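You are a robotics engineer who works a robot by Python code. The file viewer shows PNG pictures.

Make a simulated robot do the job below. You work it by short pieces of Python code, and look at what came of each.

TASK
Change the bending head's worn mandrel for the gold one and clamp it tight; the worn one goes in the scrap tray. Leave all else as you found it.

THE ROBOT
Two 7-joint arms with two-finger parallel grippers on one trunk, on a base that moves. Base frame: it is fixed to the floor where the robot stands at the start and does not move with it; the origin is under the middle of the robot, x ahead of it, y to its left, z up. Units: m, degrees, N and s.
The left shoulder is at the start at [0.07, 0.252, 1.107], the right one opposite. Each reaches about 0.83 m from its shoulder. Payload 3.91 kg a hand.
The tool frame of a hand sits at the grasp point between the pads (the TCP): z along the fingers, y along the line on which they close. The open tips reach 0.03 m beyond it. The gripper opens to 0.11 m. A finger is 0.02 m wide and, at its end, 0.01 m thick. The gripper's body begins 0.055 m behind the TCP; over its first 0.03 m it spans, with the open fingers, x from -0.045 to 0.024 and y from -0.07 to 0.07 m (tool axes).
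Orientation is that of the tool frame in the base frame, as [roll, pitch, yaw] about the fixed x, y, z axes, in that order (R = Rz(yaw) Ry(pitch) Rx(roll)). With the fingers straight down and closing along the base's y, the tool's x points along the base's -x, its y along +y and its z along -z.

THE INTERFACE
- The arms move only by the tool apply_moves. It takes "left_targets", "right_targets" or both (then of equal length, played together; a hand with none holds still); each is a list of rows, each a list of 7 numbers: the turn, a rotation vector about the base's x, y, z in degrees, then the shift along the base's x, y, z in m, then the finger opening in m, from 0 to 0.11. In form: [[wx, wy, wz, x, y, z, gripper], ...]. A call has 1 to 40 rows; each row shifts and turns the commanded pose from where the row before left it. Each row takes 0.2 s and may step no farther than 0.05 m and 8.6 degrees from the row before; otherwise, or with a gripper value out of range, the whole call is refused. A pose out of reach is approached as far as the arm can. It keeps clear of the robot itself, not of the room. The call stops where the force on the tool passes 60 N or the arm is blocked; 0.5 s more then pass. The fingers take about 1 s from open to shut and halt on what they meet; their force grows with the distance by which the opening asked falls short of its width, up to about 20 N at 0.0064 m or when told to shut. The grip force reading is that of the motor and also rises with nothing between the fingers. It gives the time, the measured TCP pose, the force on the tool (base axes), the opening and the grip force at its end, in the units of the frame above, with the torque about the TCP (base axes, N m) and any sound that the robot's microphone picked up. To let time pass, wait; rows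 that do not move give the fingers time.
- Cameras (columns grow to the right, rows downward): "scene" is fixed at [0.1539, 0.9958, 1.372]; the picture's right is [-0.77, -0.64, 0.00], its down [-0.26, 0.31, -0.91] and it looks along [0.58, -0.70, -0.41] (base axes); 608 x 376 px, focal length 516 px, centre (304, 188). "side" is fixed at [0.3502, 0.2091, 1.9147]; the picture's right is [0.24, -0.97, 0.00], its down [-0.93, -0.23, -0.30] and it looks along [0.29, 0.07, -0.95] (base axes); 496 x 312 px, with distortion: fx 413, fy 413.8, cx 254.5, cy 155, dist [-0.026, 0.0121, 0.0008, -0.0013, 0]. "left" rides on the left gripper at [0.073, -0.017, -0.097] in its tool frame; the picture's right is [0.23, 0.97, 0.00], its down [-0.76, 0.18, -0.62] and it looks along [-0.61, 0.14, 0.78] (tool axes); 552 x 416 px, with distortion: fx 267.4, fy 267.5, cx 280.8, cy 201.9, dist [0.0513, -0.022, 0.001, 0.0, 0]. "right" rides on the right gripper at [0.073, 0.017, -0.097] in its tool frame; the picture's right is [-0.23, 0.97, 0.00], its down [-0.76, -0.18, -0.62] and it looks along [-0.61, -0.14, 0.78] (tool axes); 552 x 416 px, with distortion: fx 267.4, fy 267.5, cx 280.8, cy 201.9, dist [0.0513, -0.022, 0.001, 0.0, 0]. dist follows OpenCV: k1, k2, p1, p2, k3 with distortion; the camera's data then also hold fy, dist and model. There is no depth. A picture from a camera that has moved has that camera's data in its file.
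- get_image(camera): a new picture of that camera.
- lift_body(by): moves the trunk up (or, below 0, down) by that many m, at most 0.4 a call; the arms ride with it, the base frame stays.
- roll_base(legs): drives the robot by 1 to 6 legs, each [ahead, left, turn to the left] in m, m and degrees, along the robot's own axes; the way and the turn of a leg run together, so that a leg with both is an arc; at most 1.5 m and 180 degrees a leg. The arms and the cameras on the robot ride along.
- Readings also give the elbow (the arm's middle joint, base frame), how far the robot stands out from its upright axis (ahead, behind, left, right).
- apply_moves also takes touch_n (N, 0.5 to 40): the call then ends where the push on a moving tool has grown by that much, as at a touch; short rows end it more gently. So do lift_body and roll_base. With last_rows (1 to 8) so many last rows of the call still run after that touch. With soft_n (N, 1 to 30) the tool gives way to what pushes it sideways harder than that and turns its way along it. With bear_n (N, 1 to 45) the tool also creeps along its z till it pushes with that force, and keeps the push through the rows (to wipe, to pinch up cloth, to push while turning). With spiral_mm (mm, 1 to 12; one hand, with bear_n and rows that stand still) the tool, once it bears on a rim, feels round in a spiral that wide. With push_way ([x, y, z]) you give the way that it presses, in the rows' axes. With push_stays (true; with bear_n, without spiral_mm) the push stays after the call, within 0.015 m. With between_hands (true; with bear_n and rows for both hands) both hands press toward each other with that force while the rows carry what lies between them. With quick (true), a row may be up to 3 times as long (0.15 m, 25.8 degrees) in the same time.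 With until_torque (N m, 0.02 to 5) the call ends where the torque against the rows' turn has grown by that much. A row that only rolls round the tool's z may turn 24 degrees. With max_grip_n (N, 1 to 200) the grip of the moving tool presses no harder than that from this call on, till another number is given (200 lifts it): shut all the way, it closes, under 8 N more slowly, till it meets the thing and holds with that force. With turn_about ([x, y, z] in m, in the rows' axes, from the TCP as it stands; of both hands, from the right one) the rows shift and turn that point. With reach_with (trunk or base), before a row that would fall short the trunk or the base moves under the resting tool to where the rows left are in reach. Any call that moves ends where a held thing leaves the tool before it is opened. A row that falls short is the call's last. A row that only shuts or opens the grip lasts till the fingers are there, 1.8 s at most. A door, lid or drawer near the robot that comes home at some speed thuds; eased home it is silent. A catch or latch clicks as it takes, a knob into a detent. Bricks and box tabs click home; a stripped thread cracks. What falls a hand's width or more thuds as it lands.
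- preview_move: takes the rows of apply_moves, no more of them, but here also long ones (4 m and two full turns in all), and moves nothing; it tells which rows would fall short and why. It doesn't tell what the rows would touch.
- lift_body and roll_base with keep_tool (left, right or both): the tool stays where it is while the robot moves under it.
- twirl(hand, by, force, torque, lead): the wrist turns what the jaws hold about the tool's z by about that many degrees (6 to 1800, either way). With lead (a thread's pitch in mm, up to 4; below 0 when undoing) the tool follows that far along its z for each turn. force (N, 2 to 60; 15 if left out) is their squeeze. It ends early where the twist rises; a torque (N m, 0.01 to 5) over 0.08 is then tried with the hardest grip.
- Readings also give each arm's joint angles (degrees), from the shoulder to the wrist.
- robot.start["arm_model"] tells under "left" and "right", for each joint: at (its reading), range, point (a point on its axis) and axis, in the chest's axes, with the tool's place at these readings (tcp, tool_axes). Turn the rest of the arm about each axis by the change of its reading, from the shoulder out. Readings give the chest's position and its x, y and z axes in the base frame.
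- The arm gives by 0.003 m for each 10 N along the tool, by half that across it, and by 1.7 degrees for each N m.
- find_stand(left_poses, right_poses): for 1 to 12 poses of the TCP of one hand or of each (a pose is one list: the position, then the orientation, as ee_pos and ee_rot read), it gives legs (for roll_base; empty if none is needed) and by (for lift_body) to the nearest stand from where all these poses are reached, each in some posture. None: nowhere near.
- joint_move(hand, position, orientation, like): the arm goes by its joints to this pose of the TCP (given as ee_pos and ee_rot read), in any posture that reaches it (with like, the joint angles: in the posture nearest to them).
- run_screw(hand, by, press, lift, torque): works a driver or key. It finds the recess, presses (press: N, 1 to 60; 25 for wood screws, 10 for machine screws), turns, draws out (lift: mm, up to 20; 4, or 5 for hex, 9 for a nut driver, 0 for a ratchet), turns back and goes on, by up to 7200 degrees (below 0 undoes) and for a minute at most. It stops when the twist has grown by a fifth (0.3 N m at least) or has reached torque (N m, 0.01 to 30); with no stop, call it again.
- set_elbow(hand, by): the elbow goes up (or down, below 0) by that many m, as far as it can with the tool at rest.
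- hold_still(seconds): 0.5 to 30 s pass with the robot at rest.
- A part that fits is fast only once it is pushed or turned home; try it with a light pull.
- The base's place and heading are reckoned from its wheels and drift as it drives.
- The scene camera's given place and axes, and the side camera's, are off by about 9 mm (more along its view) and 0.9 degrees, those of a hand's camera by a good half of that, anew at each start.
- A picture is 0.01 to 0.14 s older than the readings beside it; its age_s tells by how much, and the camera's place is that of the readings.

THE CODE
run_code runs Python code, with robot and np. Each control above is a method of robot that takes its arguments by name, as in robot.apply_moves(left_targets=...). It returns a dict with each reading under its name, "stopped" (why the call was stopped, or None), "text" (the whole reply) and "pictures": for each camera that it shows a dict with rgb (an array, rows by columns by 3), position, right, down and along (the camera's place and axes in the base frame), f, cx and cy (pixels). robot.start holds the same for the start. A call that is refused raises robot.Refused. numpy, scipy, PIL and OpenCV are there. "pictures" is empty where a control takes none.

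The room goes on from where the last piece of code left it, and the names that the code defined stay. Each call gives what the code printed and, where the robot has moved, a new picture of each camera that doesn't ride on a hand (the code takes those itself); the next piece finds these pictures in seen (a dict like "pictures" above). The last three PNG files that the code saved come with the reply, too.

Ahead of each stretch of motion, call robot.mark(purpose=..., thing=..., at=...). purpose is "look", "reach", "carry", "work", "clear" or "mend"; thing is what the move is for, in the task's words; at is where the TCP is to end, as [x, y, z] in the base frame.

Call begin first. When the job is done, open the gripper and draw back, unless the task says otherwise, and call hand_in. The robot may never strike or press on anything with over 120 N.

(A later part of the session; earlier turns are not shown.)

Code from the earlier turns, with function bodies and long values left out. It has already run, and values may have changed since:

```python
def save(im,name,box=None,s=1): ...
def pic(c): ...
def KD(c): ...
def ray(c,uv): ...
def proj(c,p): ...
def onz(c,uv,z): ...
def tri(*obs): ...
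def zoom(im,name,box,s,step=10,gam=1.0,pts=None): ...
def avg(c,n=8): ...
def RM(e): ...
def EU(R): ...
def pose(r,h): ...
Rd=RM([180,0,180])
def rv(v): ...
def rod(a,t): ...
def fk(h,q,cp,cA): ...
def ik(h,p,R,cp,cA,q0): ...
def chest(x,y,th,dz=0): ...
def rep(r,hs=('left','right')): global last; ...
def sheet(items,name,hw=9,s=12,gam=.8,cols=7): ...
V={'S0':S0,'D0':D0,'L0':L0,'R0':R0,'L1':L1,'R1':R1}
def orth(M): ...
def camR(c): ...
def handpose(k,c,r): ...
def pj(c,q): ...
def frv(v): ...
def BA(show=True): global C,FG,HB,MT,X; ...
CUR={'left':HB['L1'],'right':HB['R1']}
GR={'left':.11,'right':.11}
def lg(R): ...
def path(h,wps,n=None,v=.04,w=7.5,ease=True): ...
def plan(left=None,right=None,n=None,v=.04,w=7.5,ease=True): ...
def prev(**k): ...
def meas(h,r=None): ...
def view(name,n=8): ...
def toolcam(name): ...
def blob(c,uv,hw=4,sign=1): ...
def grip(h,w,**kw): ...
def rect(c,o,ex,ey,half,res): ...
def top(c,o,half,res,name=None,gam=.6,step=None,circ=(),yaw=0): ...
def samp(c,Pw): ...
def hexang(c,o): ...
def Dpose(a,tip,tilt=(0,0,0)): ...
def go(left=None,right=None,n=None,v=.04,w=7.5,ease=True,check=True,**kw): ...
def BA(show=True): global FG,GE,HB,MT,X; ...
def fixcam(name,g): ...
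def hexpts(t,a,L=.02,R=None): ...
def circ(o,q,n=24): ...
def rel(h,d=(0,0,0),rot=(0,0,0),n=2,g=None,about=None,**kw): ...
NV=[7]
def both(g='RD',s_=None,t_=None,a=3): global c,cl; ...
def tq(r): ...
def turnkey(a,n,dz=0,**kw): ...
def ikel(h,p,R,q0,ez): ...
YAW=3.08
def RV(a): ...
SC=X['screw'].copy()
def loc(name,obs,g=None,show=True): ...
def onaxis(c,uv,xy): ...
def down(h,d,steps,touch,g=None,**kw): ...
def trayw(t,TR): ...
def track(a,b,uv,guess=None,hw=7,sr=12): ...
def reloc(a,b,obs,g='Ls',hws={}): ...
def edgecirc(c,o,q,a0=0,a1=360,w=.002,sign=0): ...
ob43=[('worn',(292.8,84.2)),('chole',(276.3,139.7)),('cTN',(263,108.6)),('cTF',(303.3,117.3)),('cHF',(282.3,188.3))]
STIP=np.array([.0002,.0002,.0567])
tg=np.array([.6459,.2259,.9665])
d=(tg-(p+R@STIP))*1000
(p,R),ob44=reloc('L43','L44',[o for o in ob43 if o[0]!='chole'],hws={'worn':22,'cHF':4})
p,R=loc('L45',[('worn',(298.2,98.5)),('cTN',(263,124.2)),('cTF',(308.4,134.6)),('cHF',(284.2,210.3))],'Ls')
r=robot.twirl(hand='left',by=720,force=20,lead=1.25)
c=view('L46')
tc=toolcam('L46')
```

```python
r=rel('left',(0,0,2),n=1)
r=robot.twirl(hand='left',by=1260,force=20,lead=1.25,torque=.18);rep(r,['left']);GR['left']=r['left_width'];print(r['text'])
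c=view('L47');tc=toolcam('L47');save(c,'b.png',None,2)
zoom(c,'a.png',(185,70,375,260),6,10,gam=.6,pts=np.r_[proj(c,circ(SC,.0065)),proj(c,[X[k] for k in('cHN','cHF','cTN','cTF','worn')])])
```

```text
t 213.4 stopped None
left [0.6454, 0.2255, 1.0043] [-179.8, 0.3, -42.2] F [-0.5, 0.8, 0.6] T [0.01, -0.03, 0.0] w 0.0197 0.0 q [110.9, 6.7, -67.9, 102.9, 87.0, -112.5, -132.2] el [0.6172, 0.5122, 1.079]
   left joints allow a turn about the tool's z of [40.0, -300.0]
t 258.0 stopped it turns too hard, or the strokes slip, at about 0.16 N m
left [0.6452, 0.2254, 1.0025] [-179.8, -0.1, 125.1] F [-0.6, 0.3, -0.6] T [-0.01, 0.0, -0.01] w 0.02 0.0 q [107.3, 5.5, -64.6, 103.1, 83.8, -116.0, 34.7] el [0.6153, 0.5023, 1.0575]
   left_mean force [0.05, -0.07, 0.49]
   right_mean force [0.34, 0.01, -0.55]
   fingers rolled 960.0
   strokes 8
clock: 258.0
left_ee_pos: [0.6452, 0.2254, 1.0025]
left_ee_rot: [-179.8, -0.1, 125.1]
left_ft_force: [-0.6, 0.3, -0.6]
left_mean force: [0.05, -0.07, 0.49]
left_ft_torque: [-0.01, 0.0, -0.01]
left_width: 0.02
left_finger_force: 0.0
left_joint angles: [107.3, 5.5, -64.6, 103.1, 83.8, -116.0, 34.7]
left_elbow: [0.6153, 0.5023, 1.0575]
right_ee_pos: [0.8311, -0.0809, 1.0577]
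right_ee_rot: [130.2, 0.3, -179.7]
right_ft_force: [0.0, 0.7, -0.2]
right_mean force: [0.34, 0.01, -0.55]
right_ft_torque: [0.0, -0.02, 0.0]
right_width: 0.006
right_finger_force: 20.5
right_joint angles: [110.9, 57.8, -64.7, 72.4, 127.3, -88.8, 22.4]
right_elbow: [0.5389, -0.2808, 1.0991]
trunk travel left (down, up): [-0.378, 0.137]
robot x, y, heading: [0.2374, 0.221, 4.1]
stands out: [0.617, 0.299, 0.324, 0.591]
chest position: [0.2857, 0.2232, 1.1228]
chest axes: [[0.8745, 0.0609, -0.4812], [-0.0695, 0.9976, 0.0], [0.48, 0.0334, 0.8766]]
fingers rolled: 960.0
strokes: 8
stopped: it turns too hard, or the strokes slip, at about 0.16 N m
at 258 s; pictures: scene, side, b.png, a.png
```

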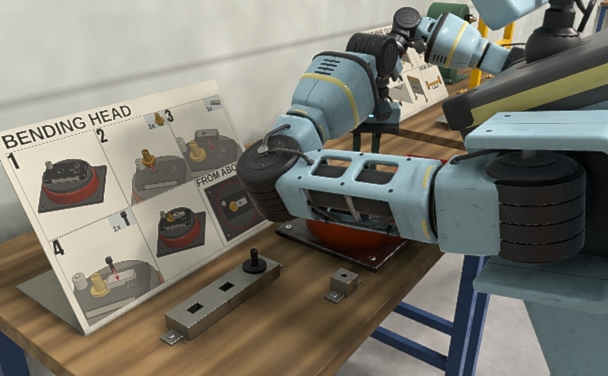

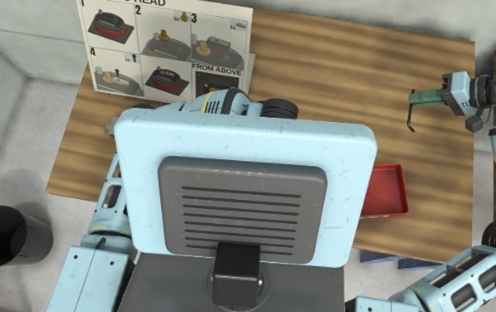

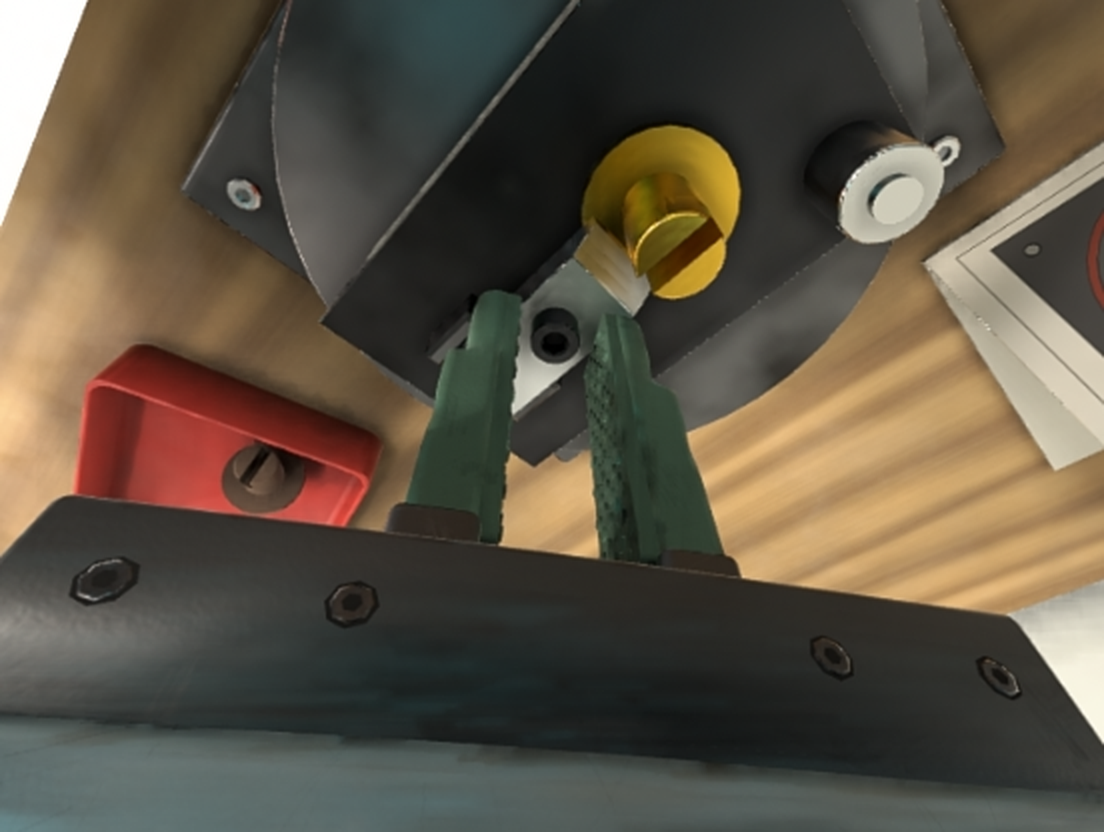

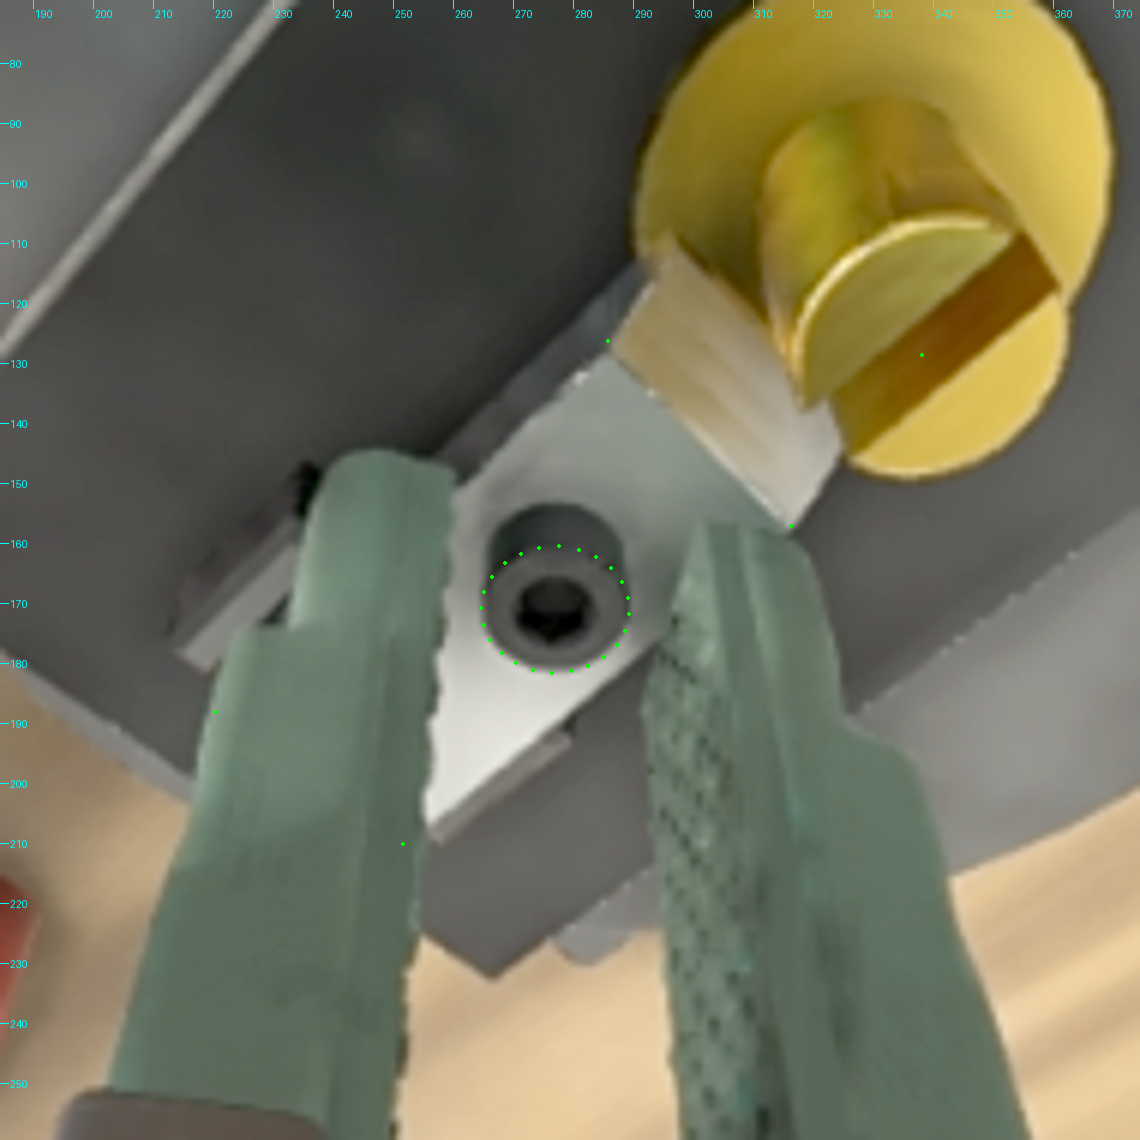

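```python
c=view('L47',24)
o=onz(c,(276.9,171.0),SC[2]);print(o);top(c,o,.008,.00002,'a.png',.4,.001,[.0065,.0036]);hexang(c,o)
zoom(c,'b.png',(260,150,295,186),24,5,gam=.4)
cr=view('R47');zoom(cr,'c.png',(160,10,360,230),5,10,gam=.7);print(blob(cr,(276,135)),blob(V['R5'],(276,135)))
```

```text
[0.6454 0.2261 0.9745]
0.0028 corner at 12.3 0.75
0.0031 corner at 12.4 1.54
0.0034 corner at 13.1 1.37
0.0037 corner at 15.9 0.57
(np.float64(275.8310810810811), np.float64(135.5445945945946)) (np.float64(275.90088383838383), np.float64(135.50126262626262))
at 258 s; pictures: a.png, b.png, c.png
```

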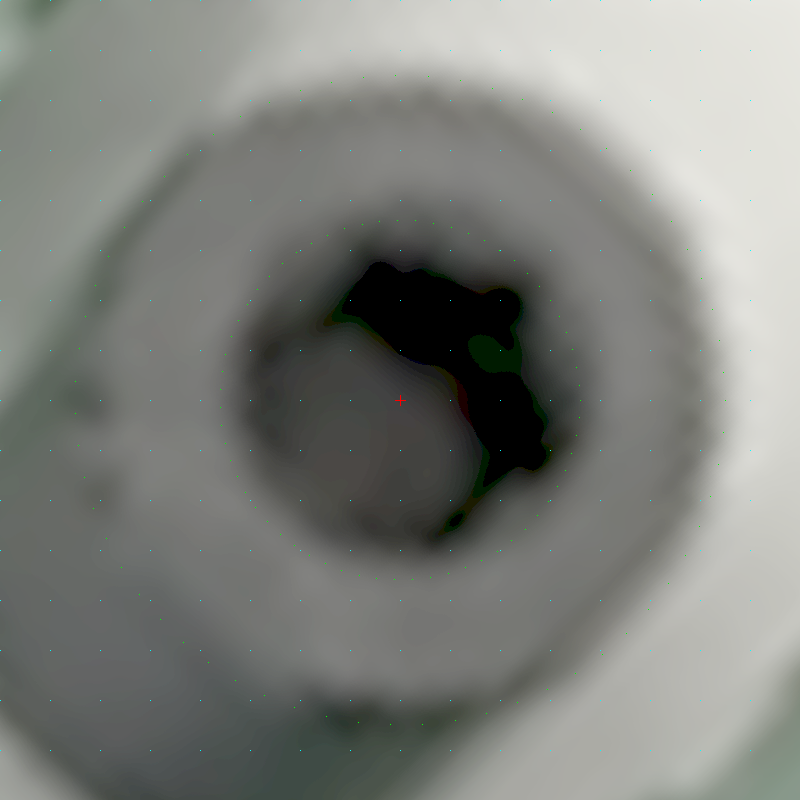

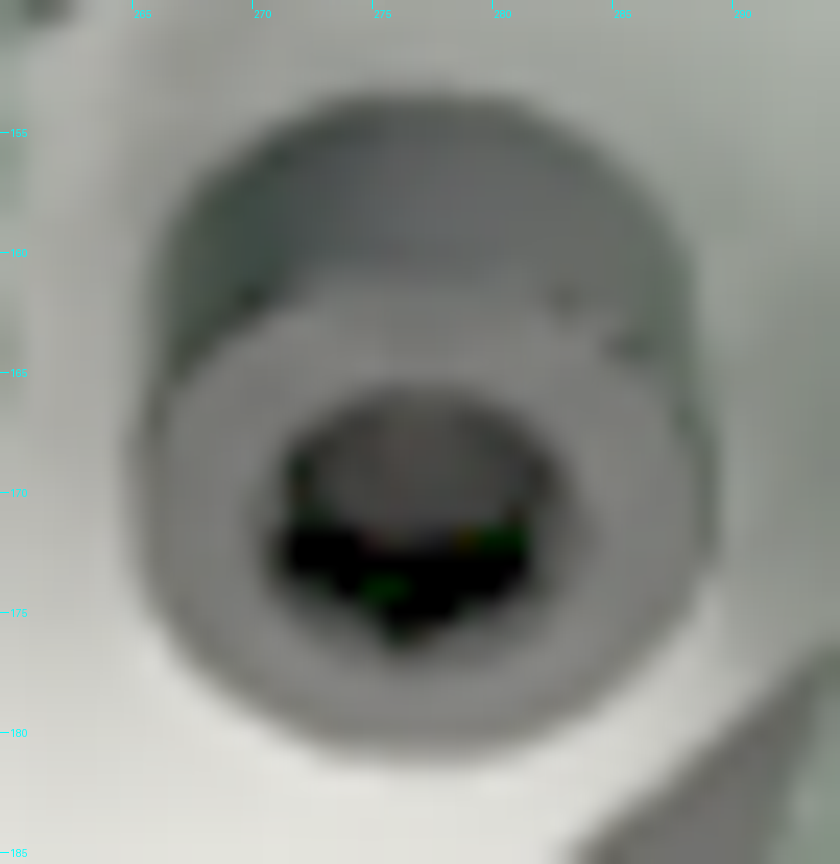

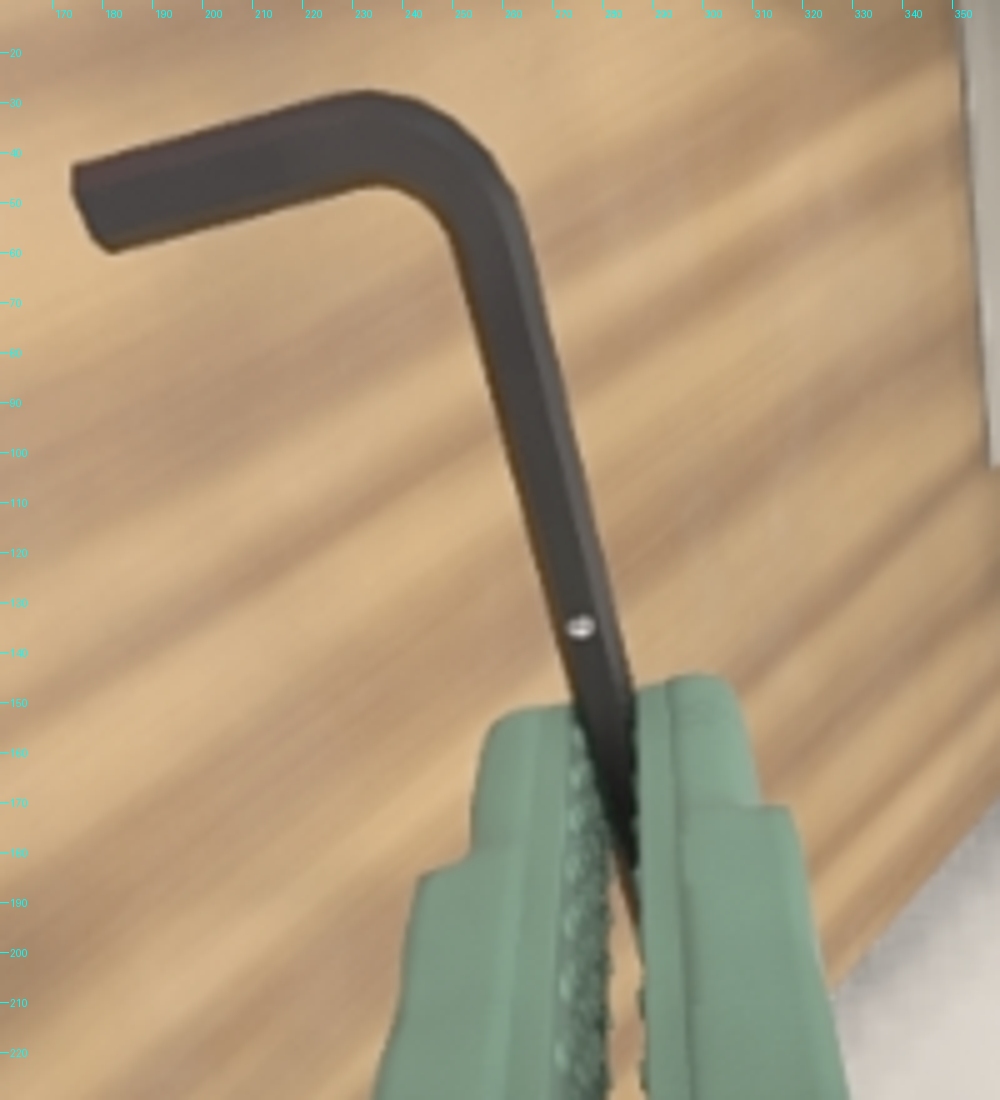

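```python
CUR['left']=meas('left');CUR['right']=meas('right')
TIP=np.array([.065,-.032,.028])
p,R=Dpose(12.5,SC+[0,-.001,.007])
robot.mark(purpose='carry',thing='hex key',at=list(Dpose(12.5,SC)[0]))
pl=CUR['left'][0]
wl=[(pl+[0,0,.035],None,None),([.622,.30,1.06],RV(-20),None),([.606,.342,1.062],RV(YAW),None)]
wr=[([.79,.03,1.075],rv([0,0,5])@rv([68,0,0])@Rd,None),(p+[.008,-.03,.04],rv([0,0,12])@rv([88,0,0])@Rd,None),(p+[0,0,.012],R,None),(p,R,None)]
prev(left=wl,right=wr,n=16)
r=go(left=wl,right=wr,n=16)
view('L48');c=view('R48')
zoom(C['L48'],'b.png',(20,70,200,210),8,10,gam=.55,pts=proj(C['L48'],[X[k] for k in('kNT','kNH','screw','worn')]));zoom(c,'a.png',(60,10,280,140),7,10,gam=.55)
```

```text
every row is in reach
t 261.7 stopped None
left [0.6078, 0.3427, 1.0614] [179.8, 0.3, -177.2] F [0.0, 0.6, -0.7] T [-0.01, -0.01, -0.04] w 0.02 0.1 q [134.1, 31.2, -80.4, 119.8, 110.0, -98.4, 90.0] el [0.5614, 0.6422, 1.198]
right [0.7143, 0.2137, 1.0117] [90.0, 0.1, -167.8] F [0.1, -0.1, -0.6] T [0.01, -0.02, 0.02] w 0.006 20.0 q [81.4, 39.9, -56.5, 102.2, 142.9, -48.4, 16.2] el [0.5597, -0.2036, 0.9627]
   left joints allow a turn about the tool's z of [260.0, -100.0]
   right joints allow a turn about the tool's z of [170.0, -210.0]
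  off [ 0.5  1.3 -0.9] [ 0.14 -0.23 -0.25]
  off [-1.1  1.2 -1.1] [ 0.06 -0.02 -0.22]
at 262 s; pictures: scene, side, b.png, a.png
```

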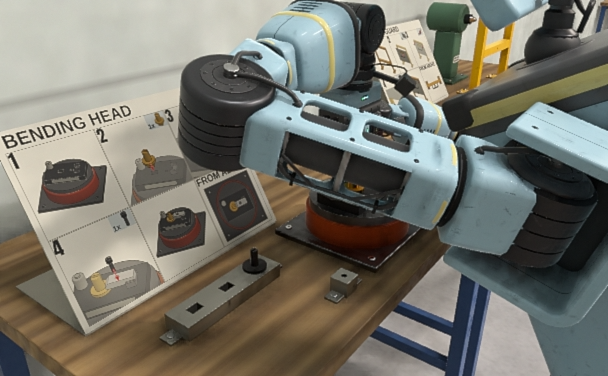

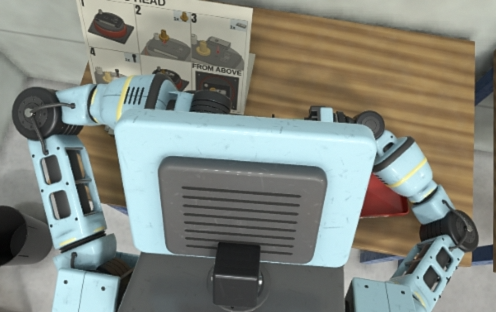

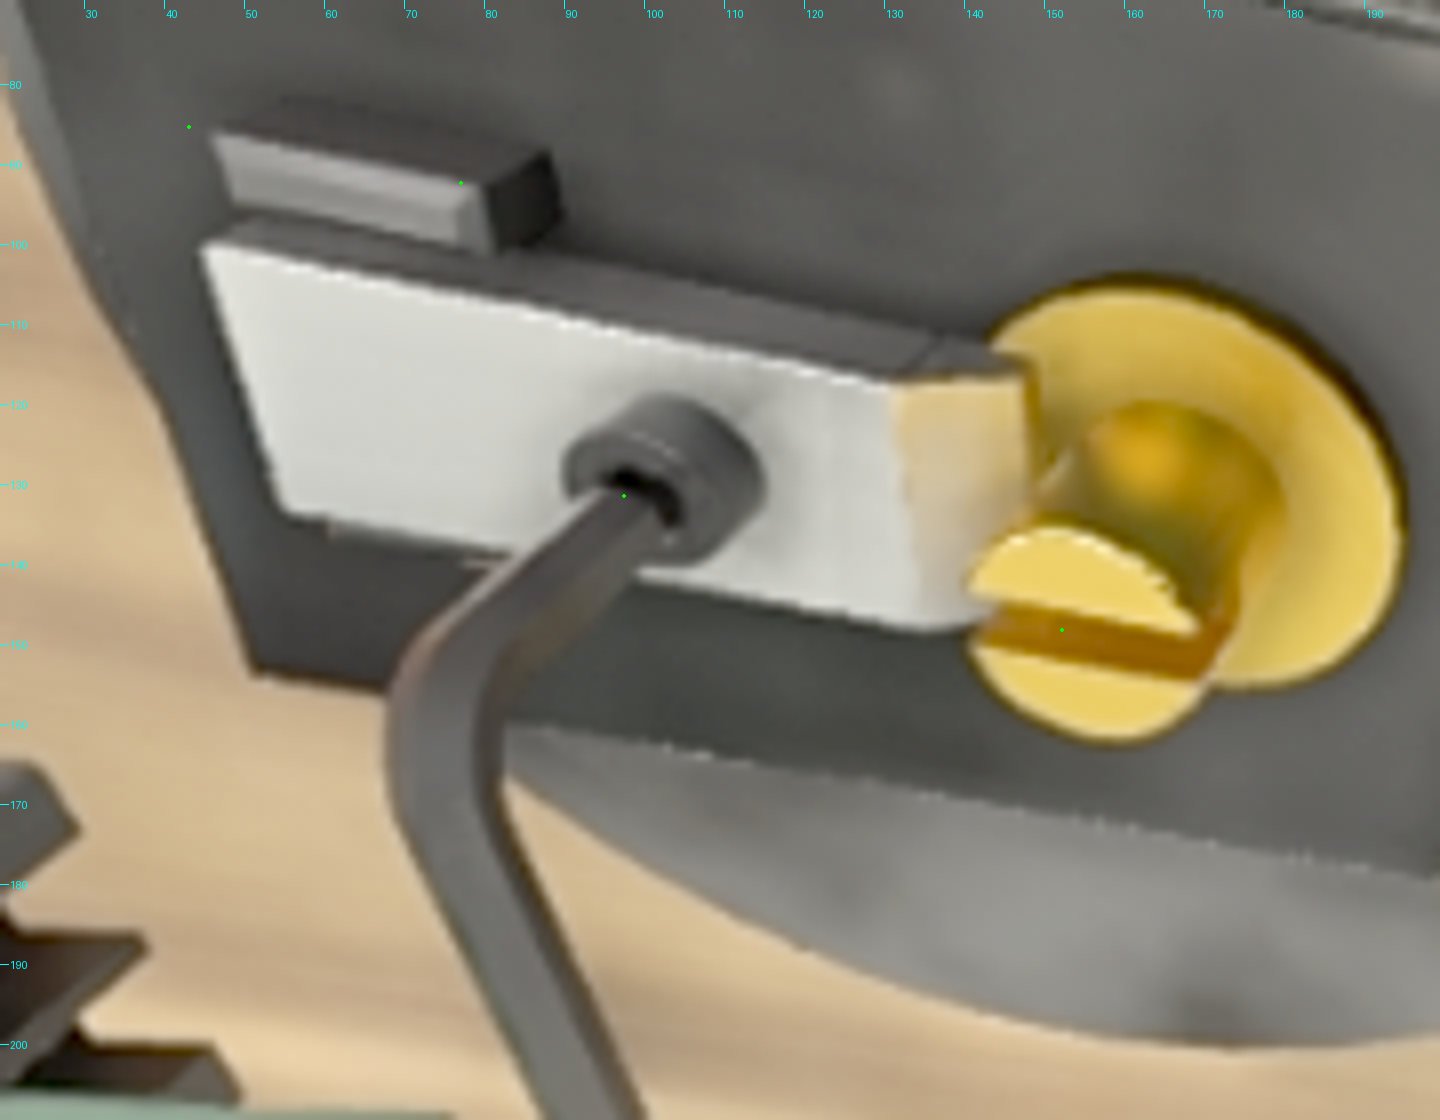

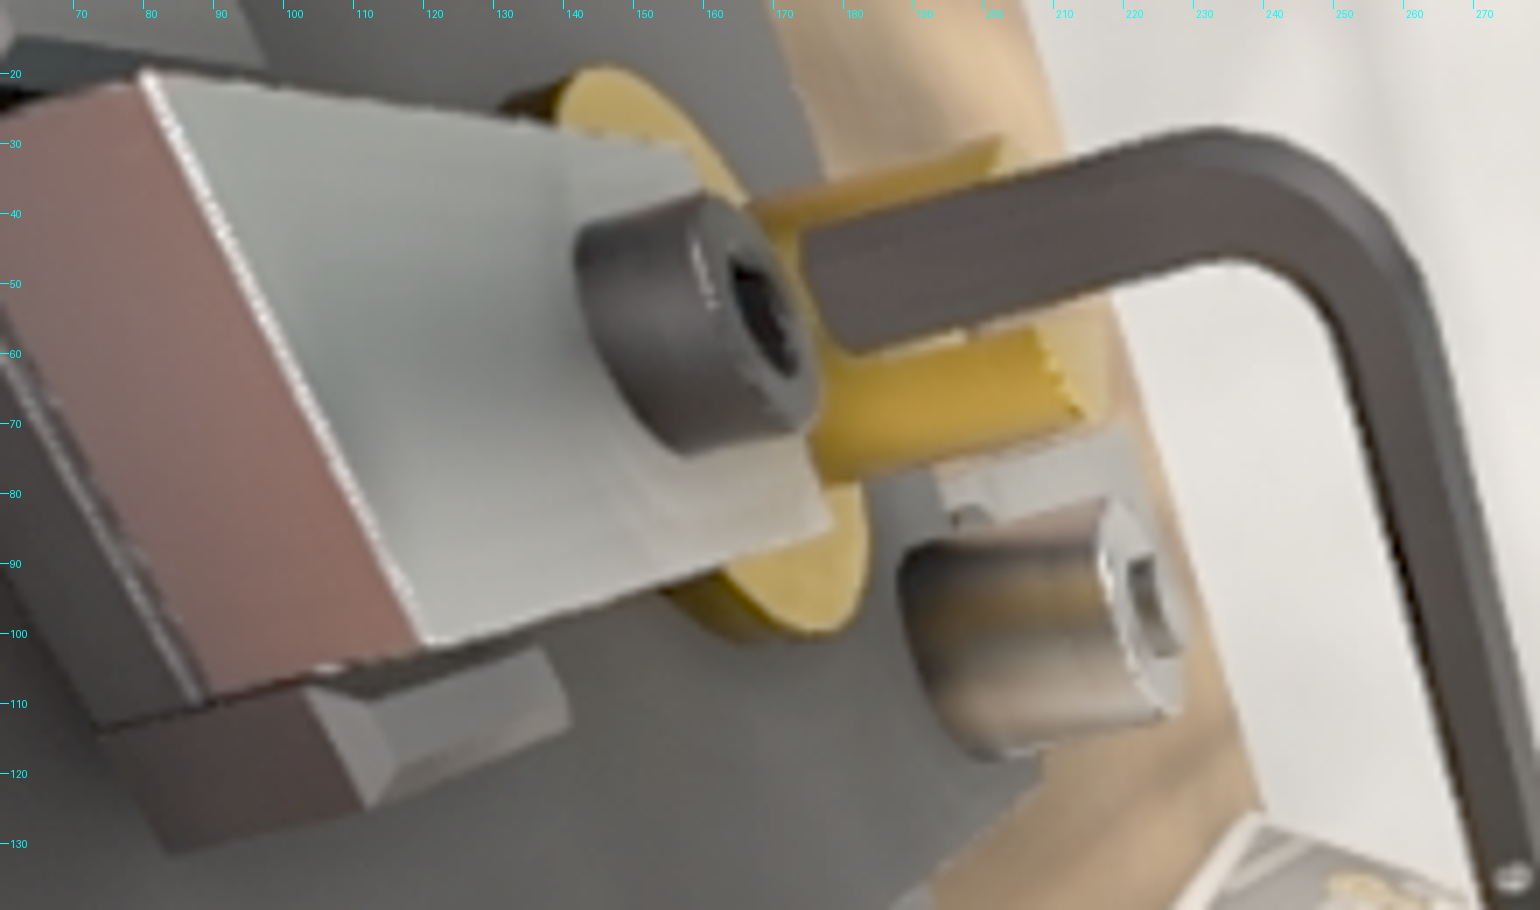

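```python
loc('L48',[('kNT',(79.6,92.6)),('kNH',(45.8,85.8)),('screw',(99.8,131.6)),('worn',(155,148.8))]);LREF='L48';cl=C['L48'];c=fixcam('R48','RD')
s,e=tri((c,(168.2,54.2)),(cl,(99.8,131.6)));t,e2=tri((c,(177.7,51)),(cl,(96.5,134.3)))
print(s,e,t,e2,(t-s)*1000)
d=(s-t)*1000;NV[0]=48
r=rel('right',(d[0],d[1]+.4,d[2]+1.2));both()
```

```text
loc [0.6069 0.3415 1.0608] [ 179.89    0.24 -177.16] res [ 0.1  0.1 -0.2 -0.1  0.2  0.2 -0.2 -0.2] sd [0.44 0.33 0.64]
[0.6443 0.2265 0.9758] [0.4, 0.4] [0.644  0.2266 0.9803] [0.5, 0.5] [-0.2161  0.0996  4.5151]
t 262.3 stopped None
right [0.7148, 0.2135, 1.0093] [90.0, 0.1, -167.8] F [-0.3, 0.1, 0.1] T [0.01, 0.01, -0.05] w 0.006 20.3 q [81.0, 39.8, -56.5, 102.0, 142.8, -48.5, 15.8] el [0.5601, -0.2066, 0.9594]
   right joints allow a turn about the tool's z of [170.0, -210.0]
view 49
at 262 s; pictures: scene, side, a.png, b.png
```

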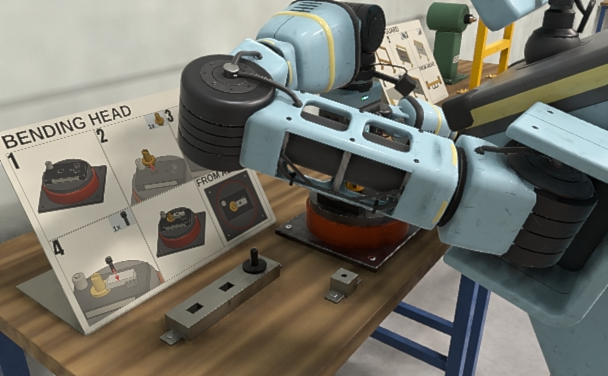

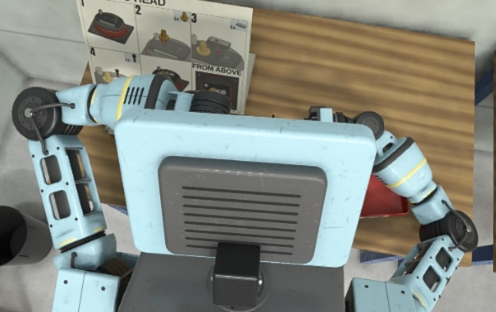

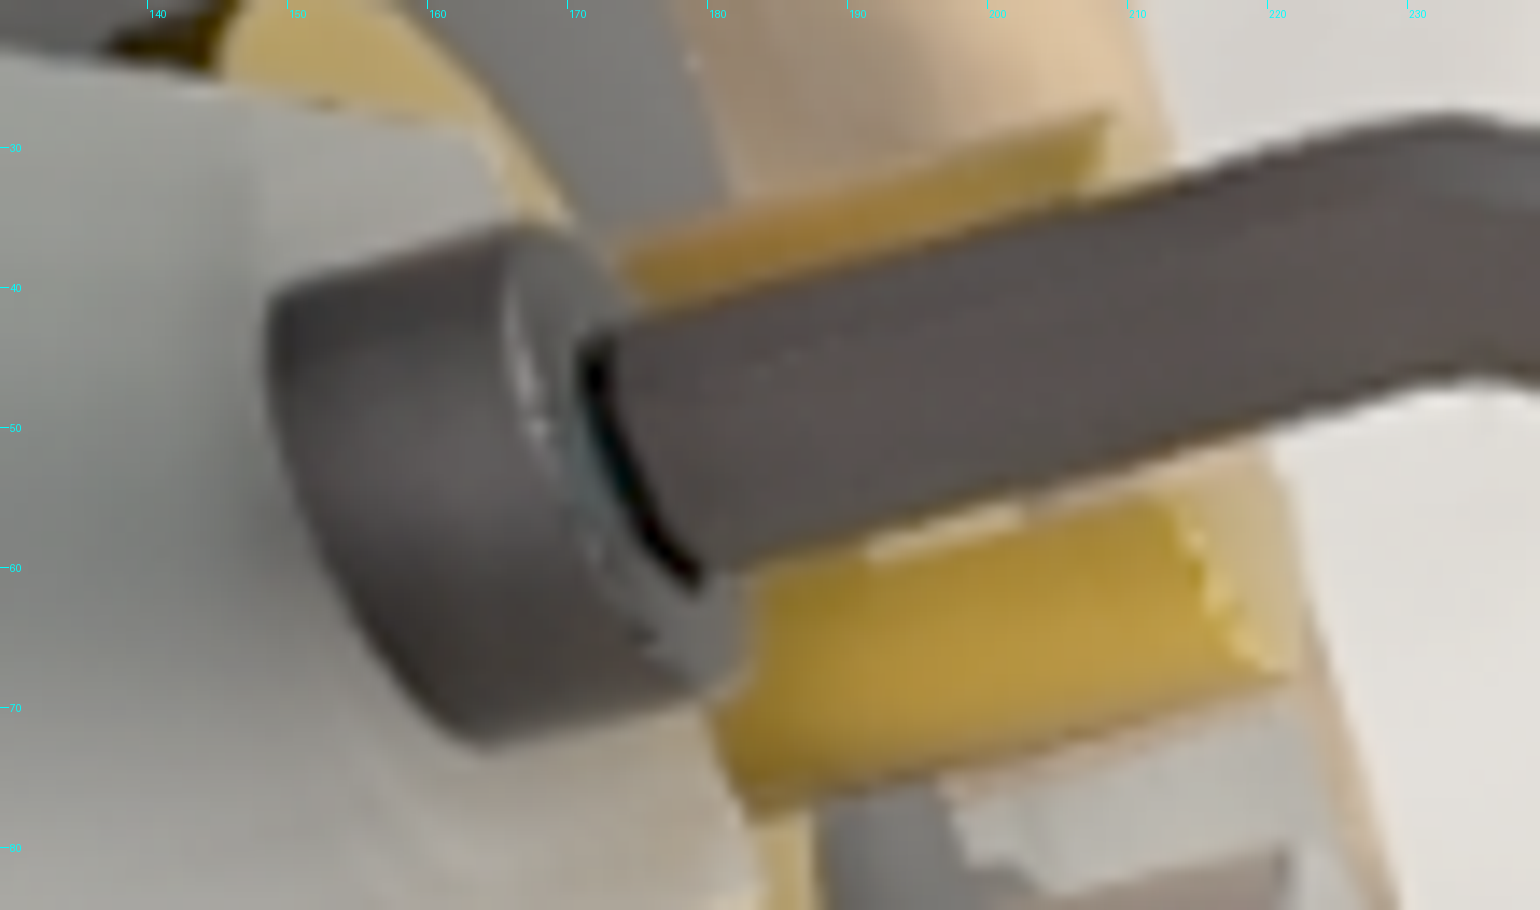

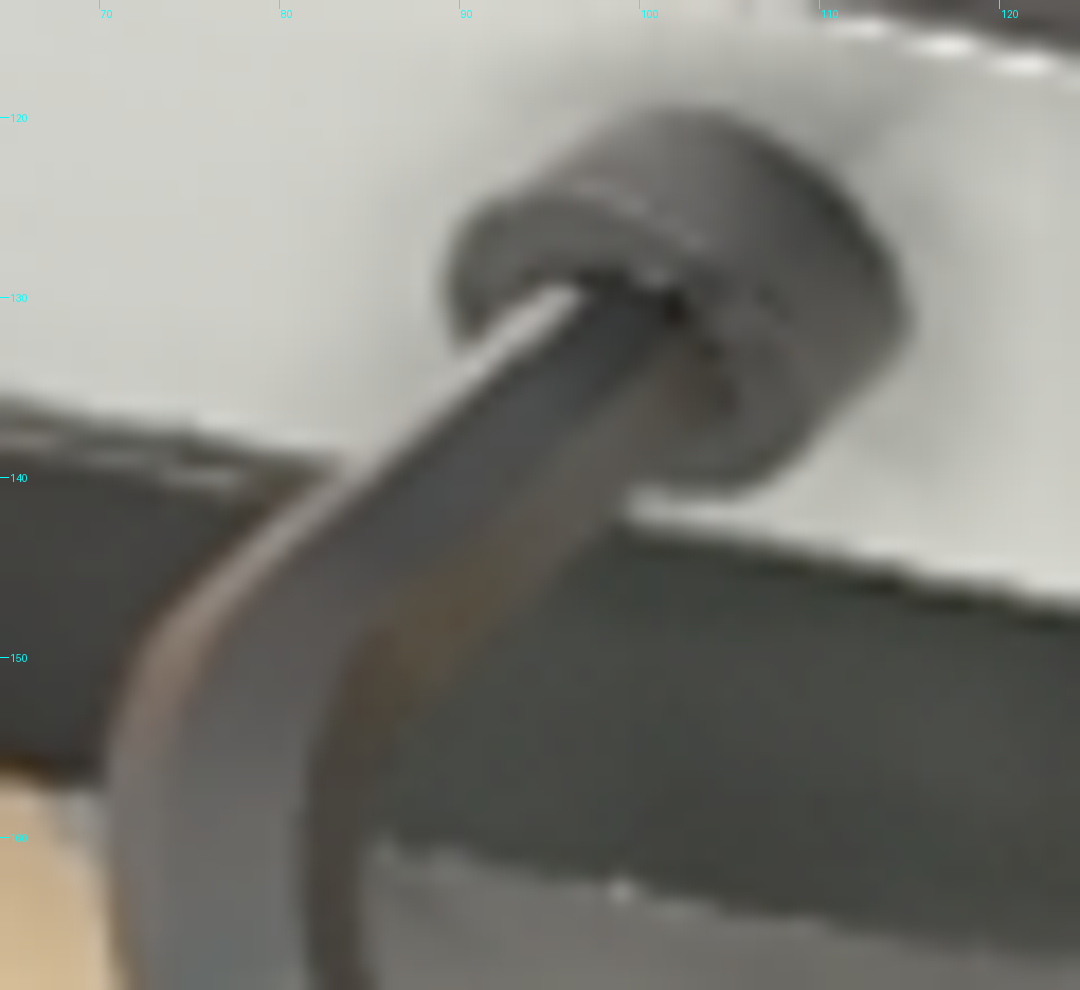

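```python
s,e=tri((c,(175,52.3)),(cl,(99.8,131.8)));t,e2=tri((c,(177.7,51)),(cl,(99.2,132.5)));d=s-t;print(d*1000)
robot.mark(purpose='work',thing='clamp screw',at=list(Dpose(0,SC-[0,0,.005])[0]))
r=down('right',d,[.5]+[.8]*10,4);both()
```

```text
[ 0.1926 -0.2295 -1.274 ]
t 264.7 stopped None
right [0.7152, 0.2125, 1.0018] [89.9, -0.2, -167.7] F [-0.3, -0.6, 3.2] T [0.05, 0.17, 0.0] w 0.006 19.6 q [80.1, 39.6, -56.3, 101.5, 142.8, -48.9, 15.2] el [0.5574, -0.2028, 0.9562]
   right joints allow a turn about the tool's z of [170.0, -210.0]
view 50
at 265 s; pictures: scene, side, a.png, b.png
```

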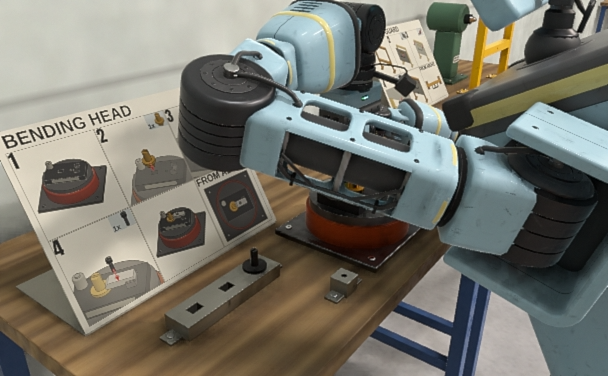

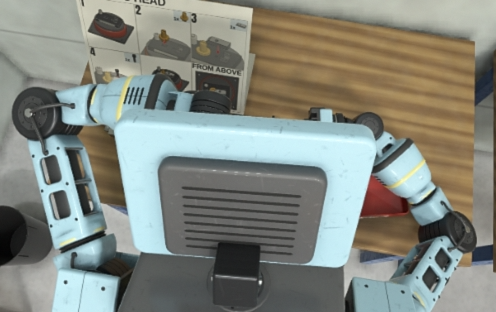

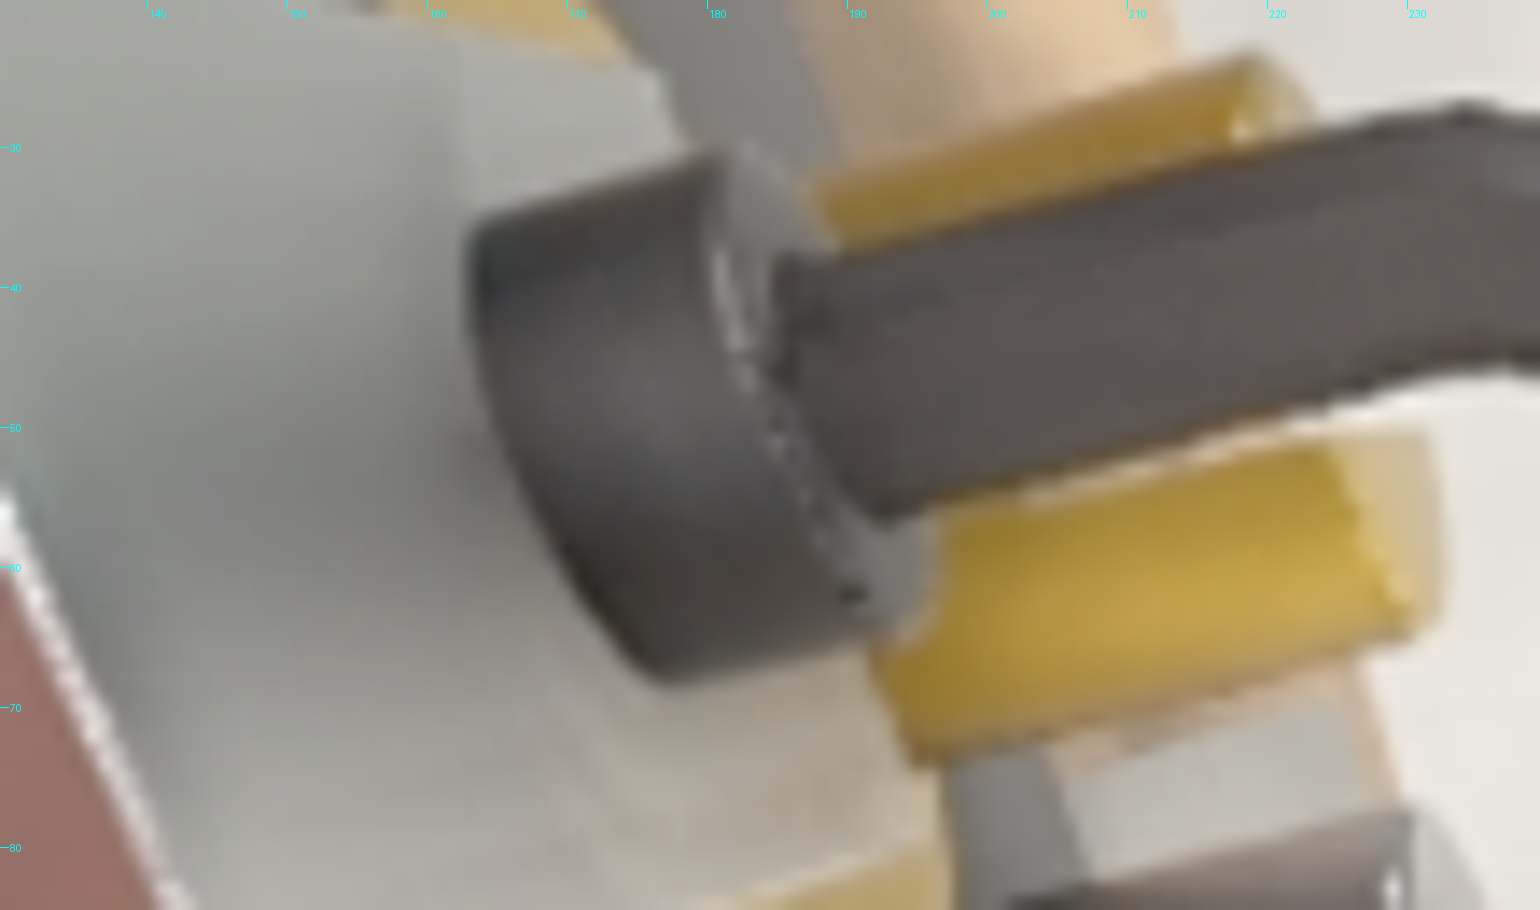

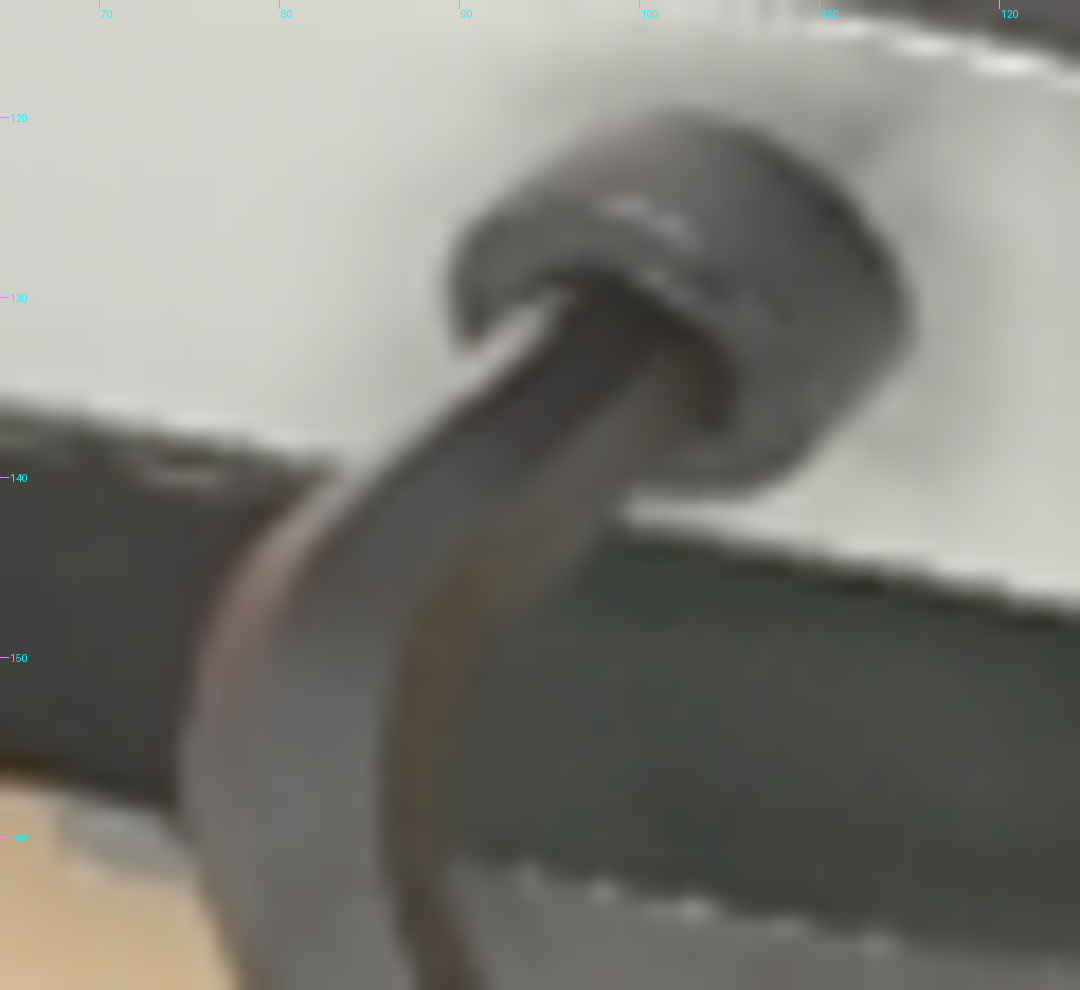

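```python
def keystate():
    k=avg('right',4);b=blob(k,(276,135),hw=5);print('   mark',np.round(b,2));return k,b
k,b0=keystate()
for a in(-5,-3,-3,-3):
    r=turnkey(a,3 if a<-4 else 2);T=tq(r)[2];k,b=keystate()
    if abs(T)>.4 or r['stopped'] or 'leant' in r['text'] or np.hypot(b[0]-b0[0],b[1]-b0[1])>1.2: break
both();zoom(c,'a.png',(110,0,340,210),5,10,gam=.55)
```

```text
mark [271.   139.57]
t 265.8 stopped None
right [0.7138, 0.207, 1.0017] [89.8, -0.5, -172.6] F [-0.1, 1.5, 4.0] T [0.16, 0.15, 0.06] w 0.0061 19.5 q [78.5, 42.4, -55.9, 105.8, 141.2, -42.8, 16.7] el [0.5459, -0.2175, 0.9521]
   right joints allow a turn about the tool's z of [170.0, -210.0]
   yaw 7.4  T at tip [ 0.04 -0.13  0.16] tip [0.6454 0.2265 0.9704]
   yaw 7.4  T at tip [ 0.04 -0.13  0.16] tip [0.6454 0.2265 0.9704]
   mark [272.69 137.89]
view 51
at 266 s; pictures: scene, side, b.png, a.png
```

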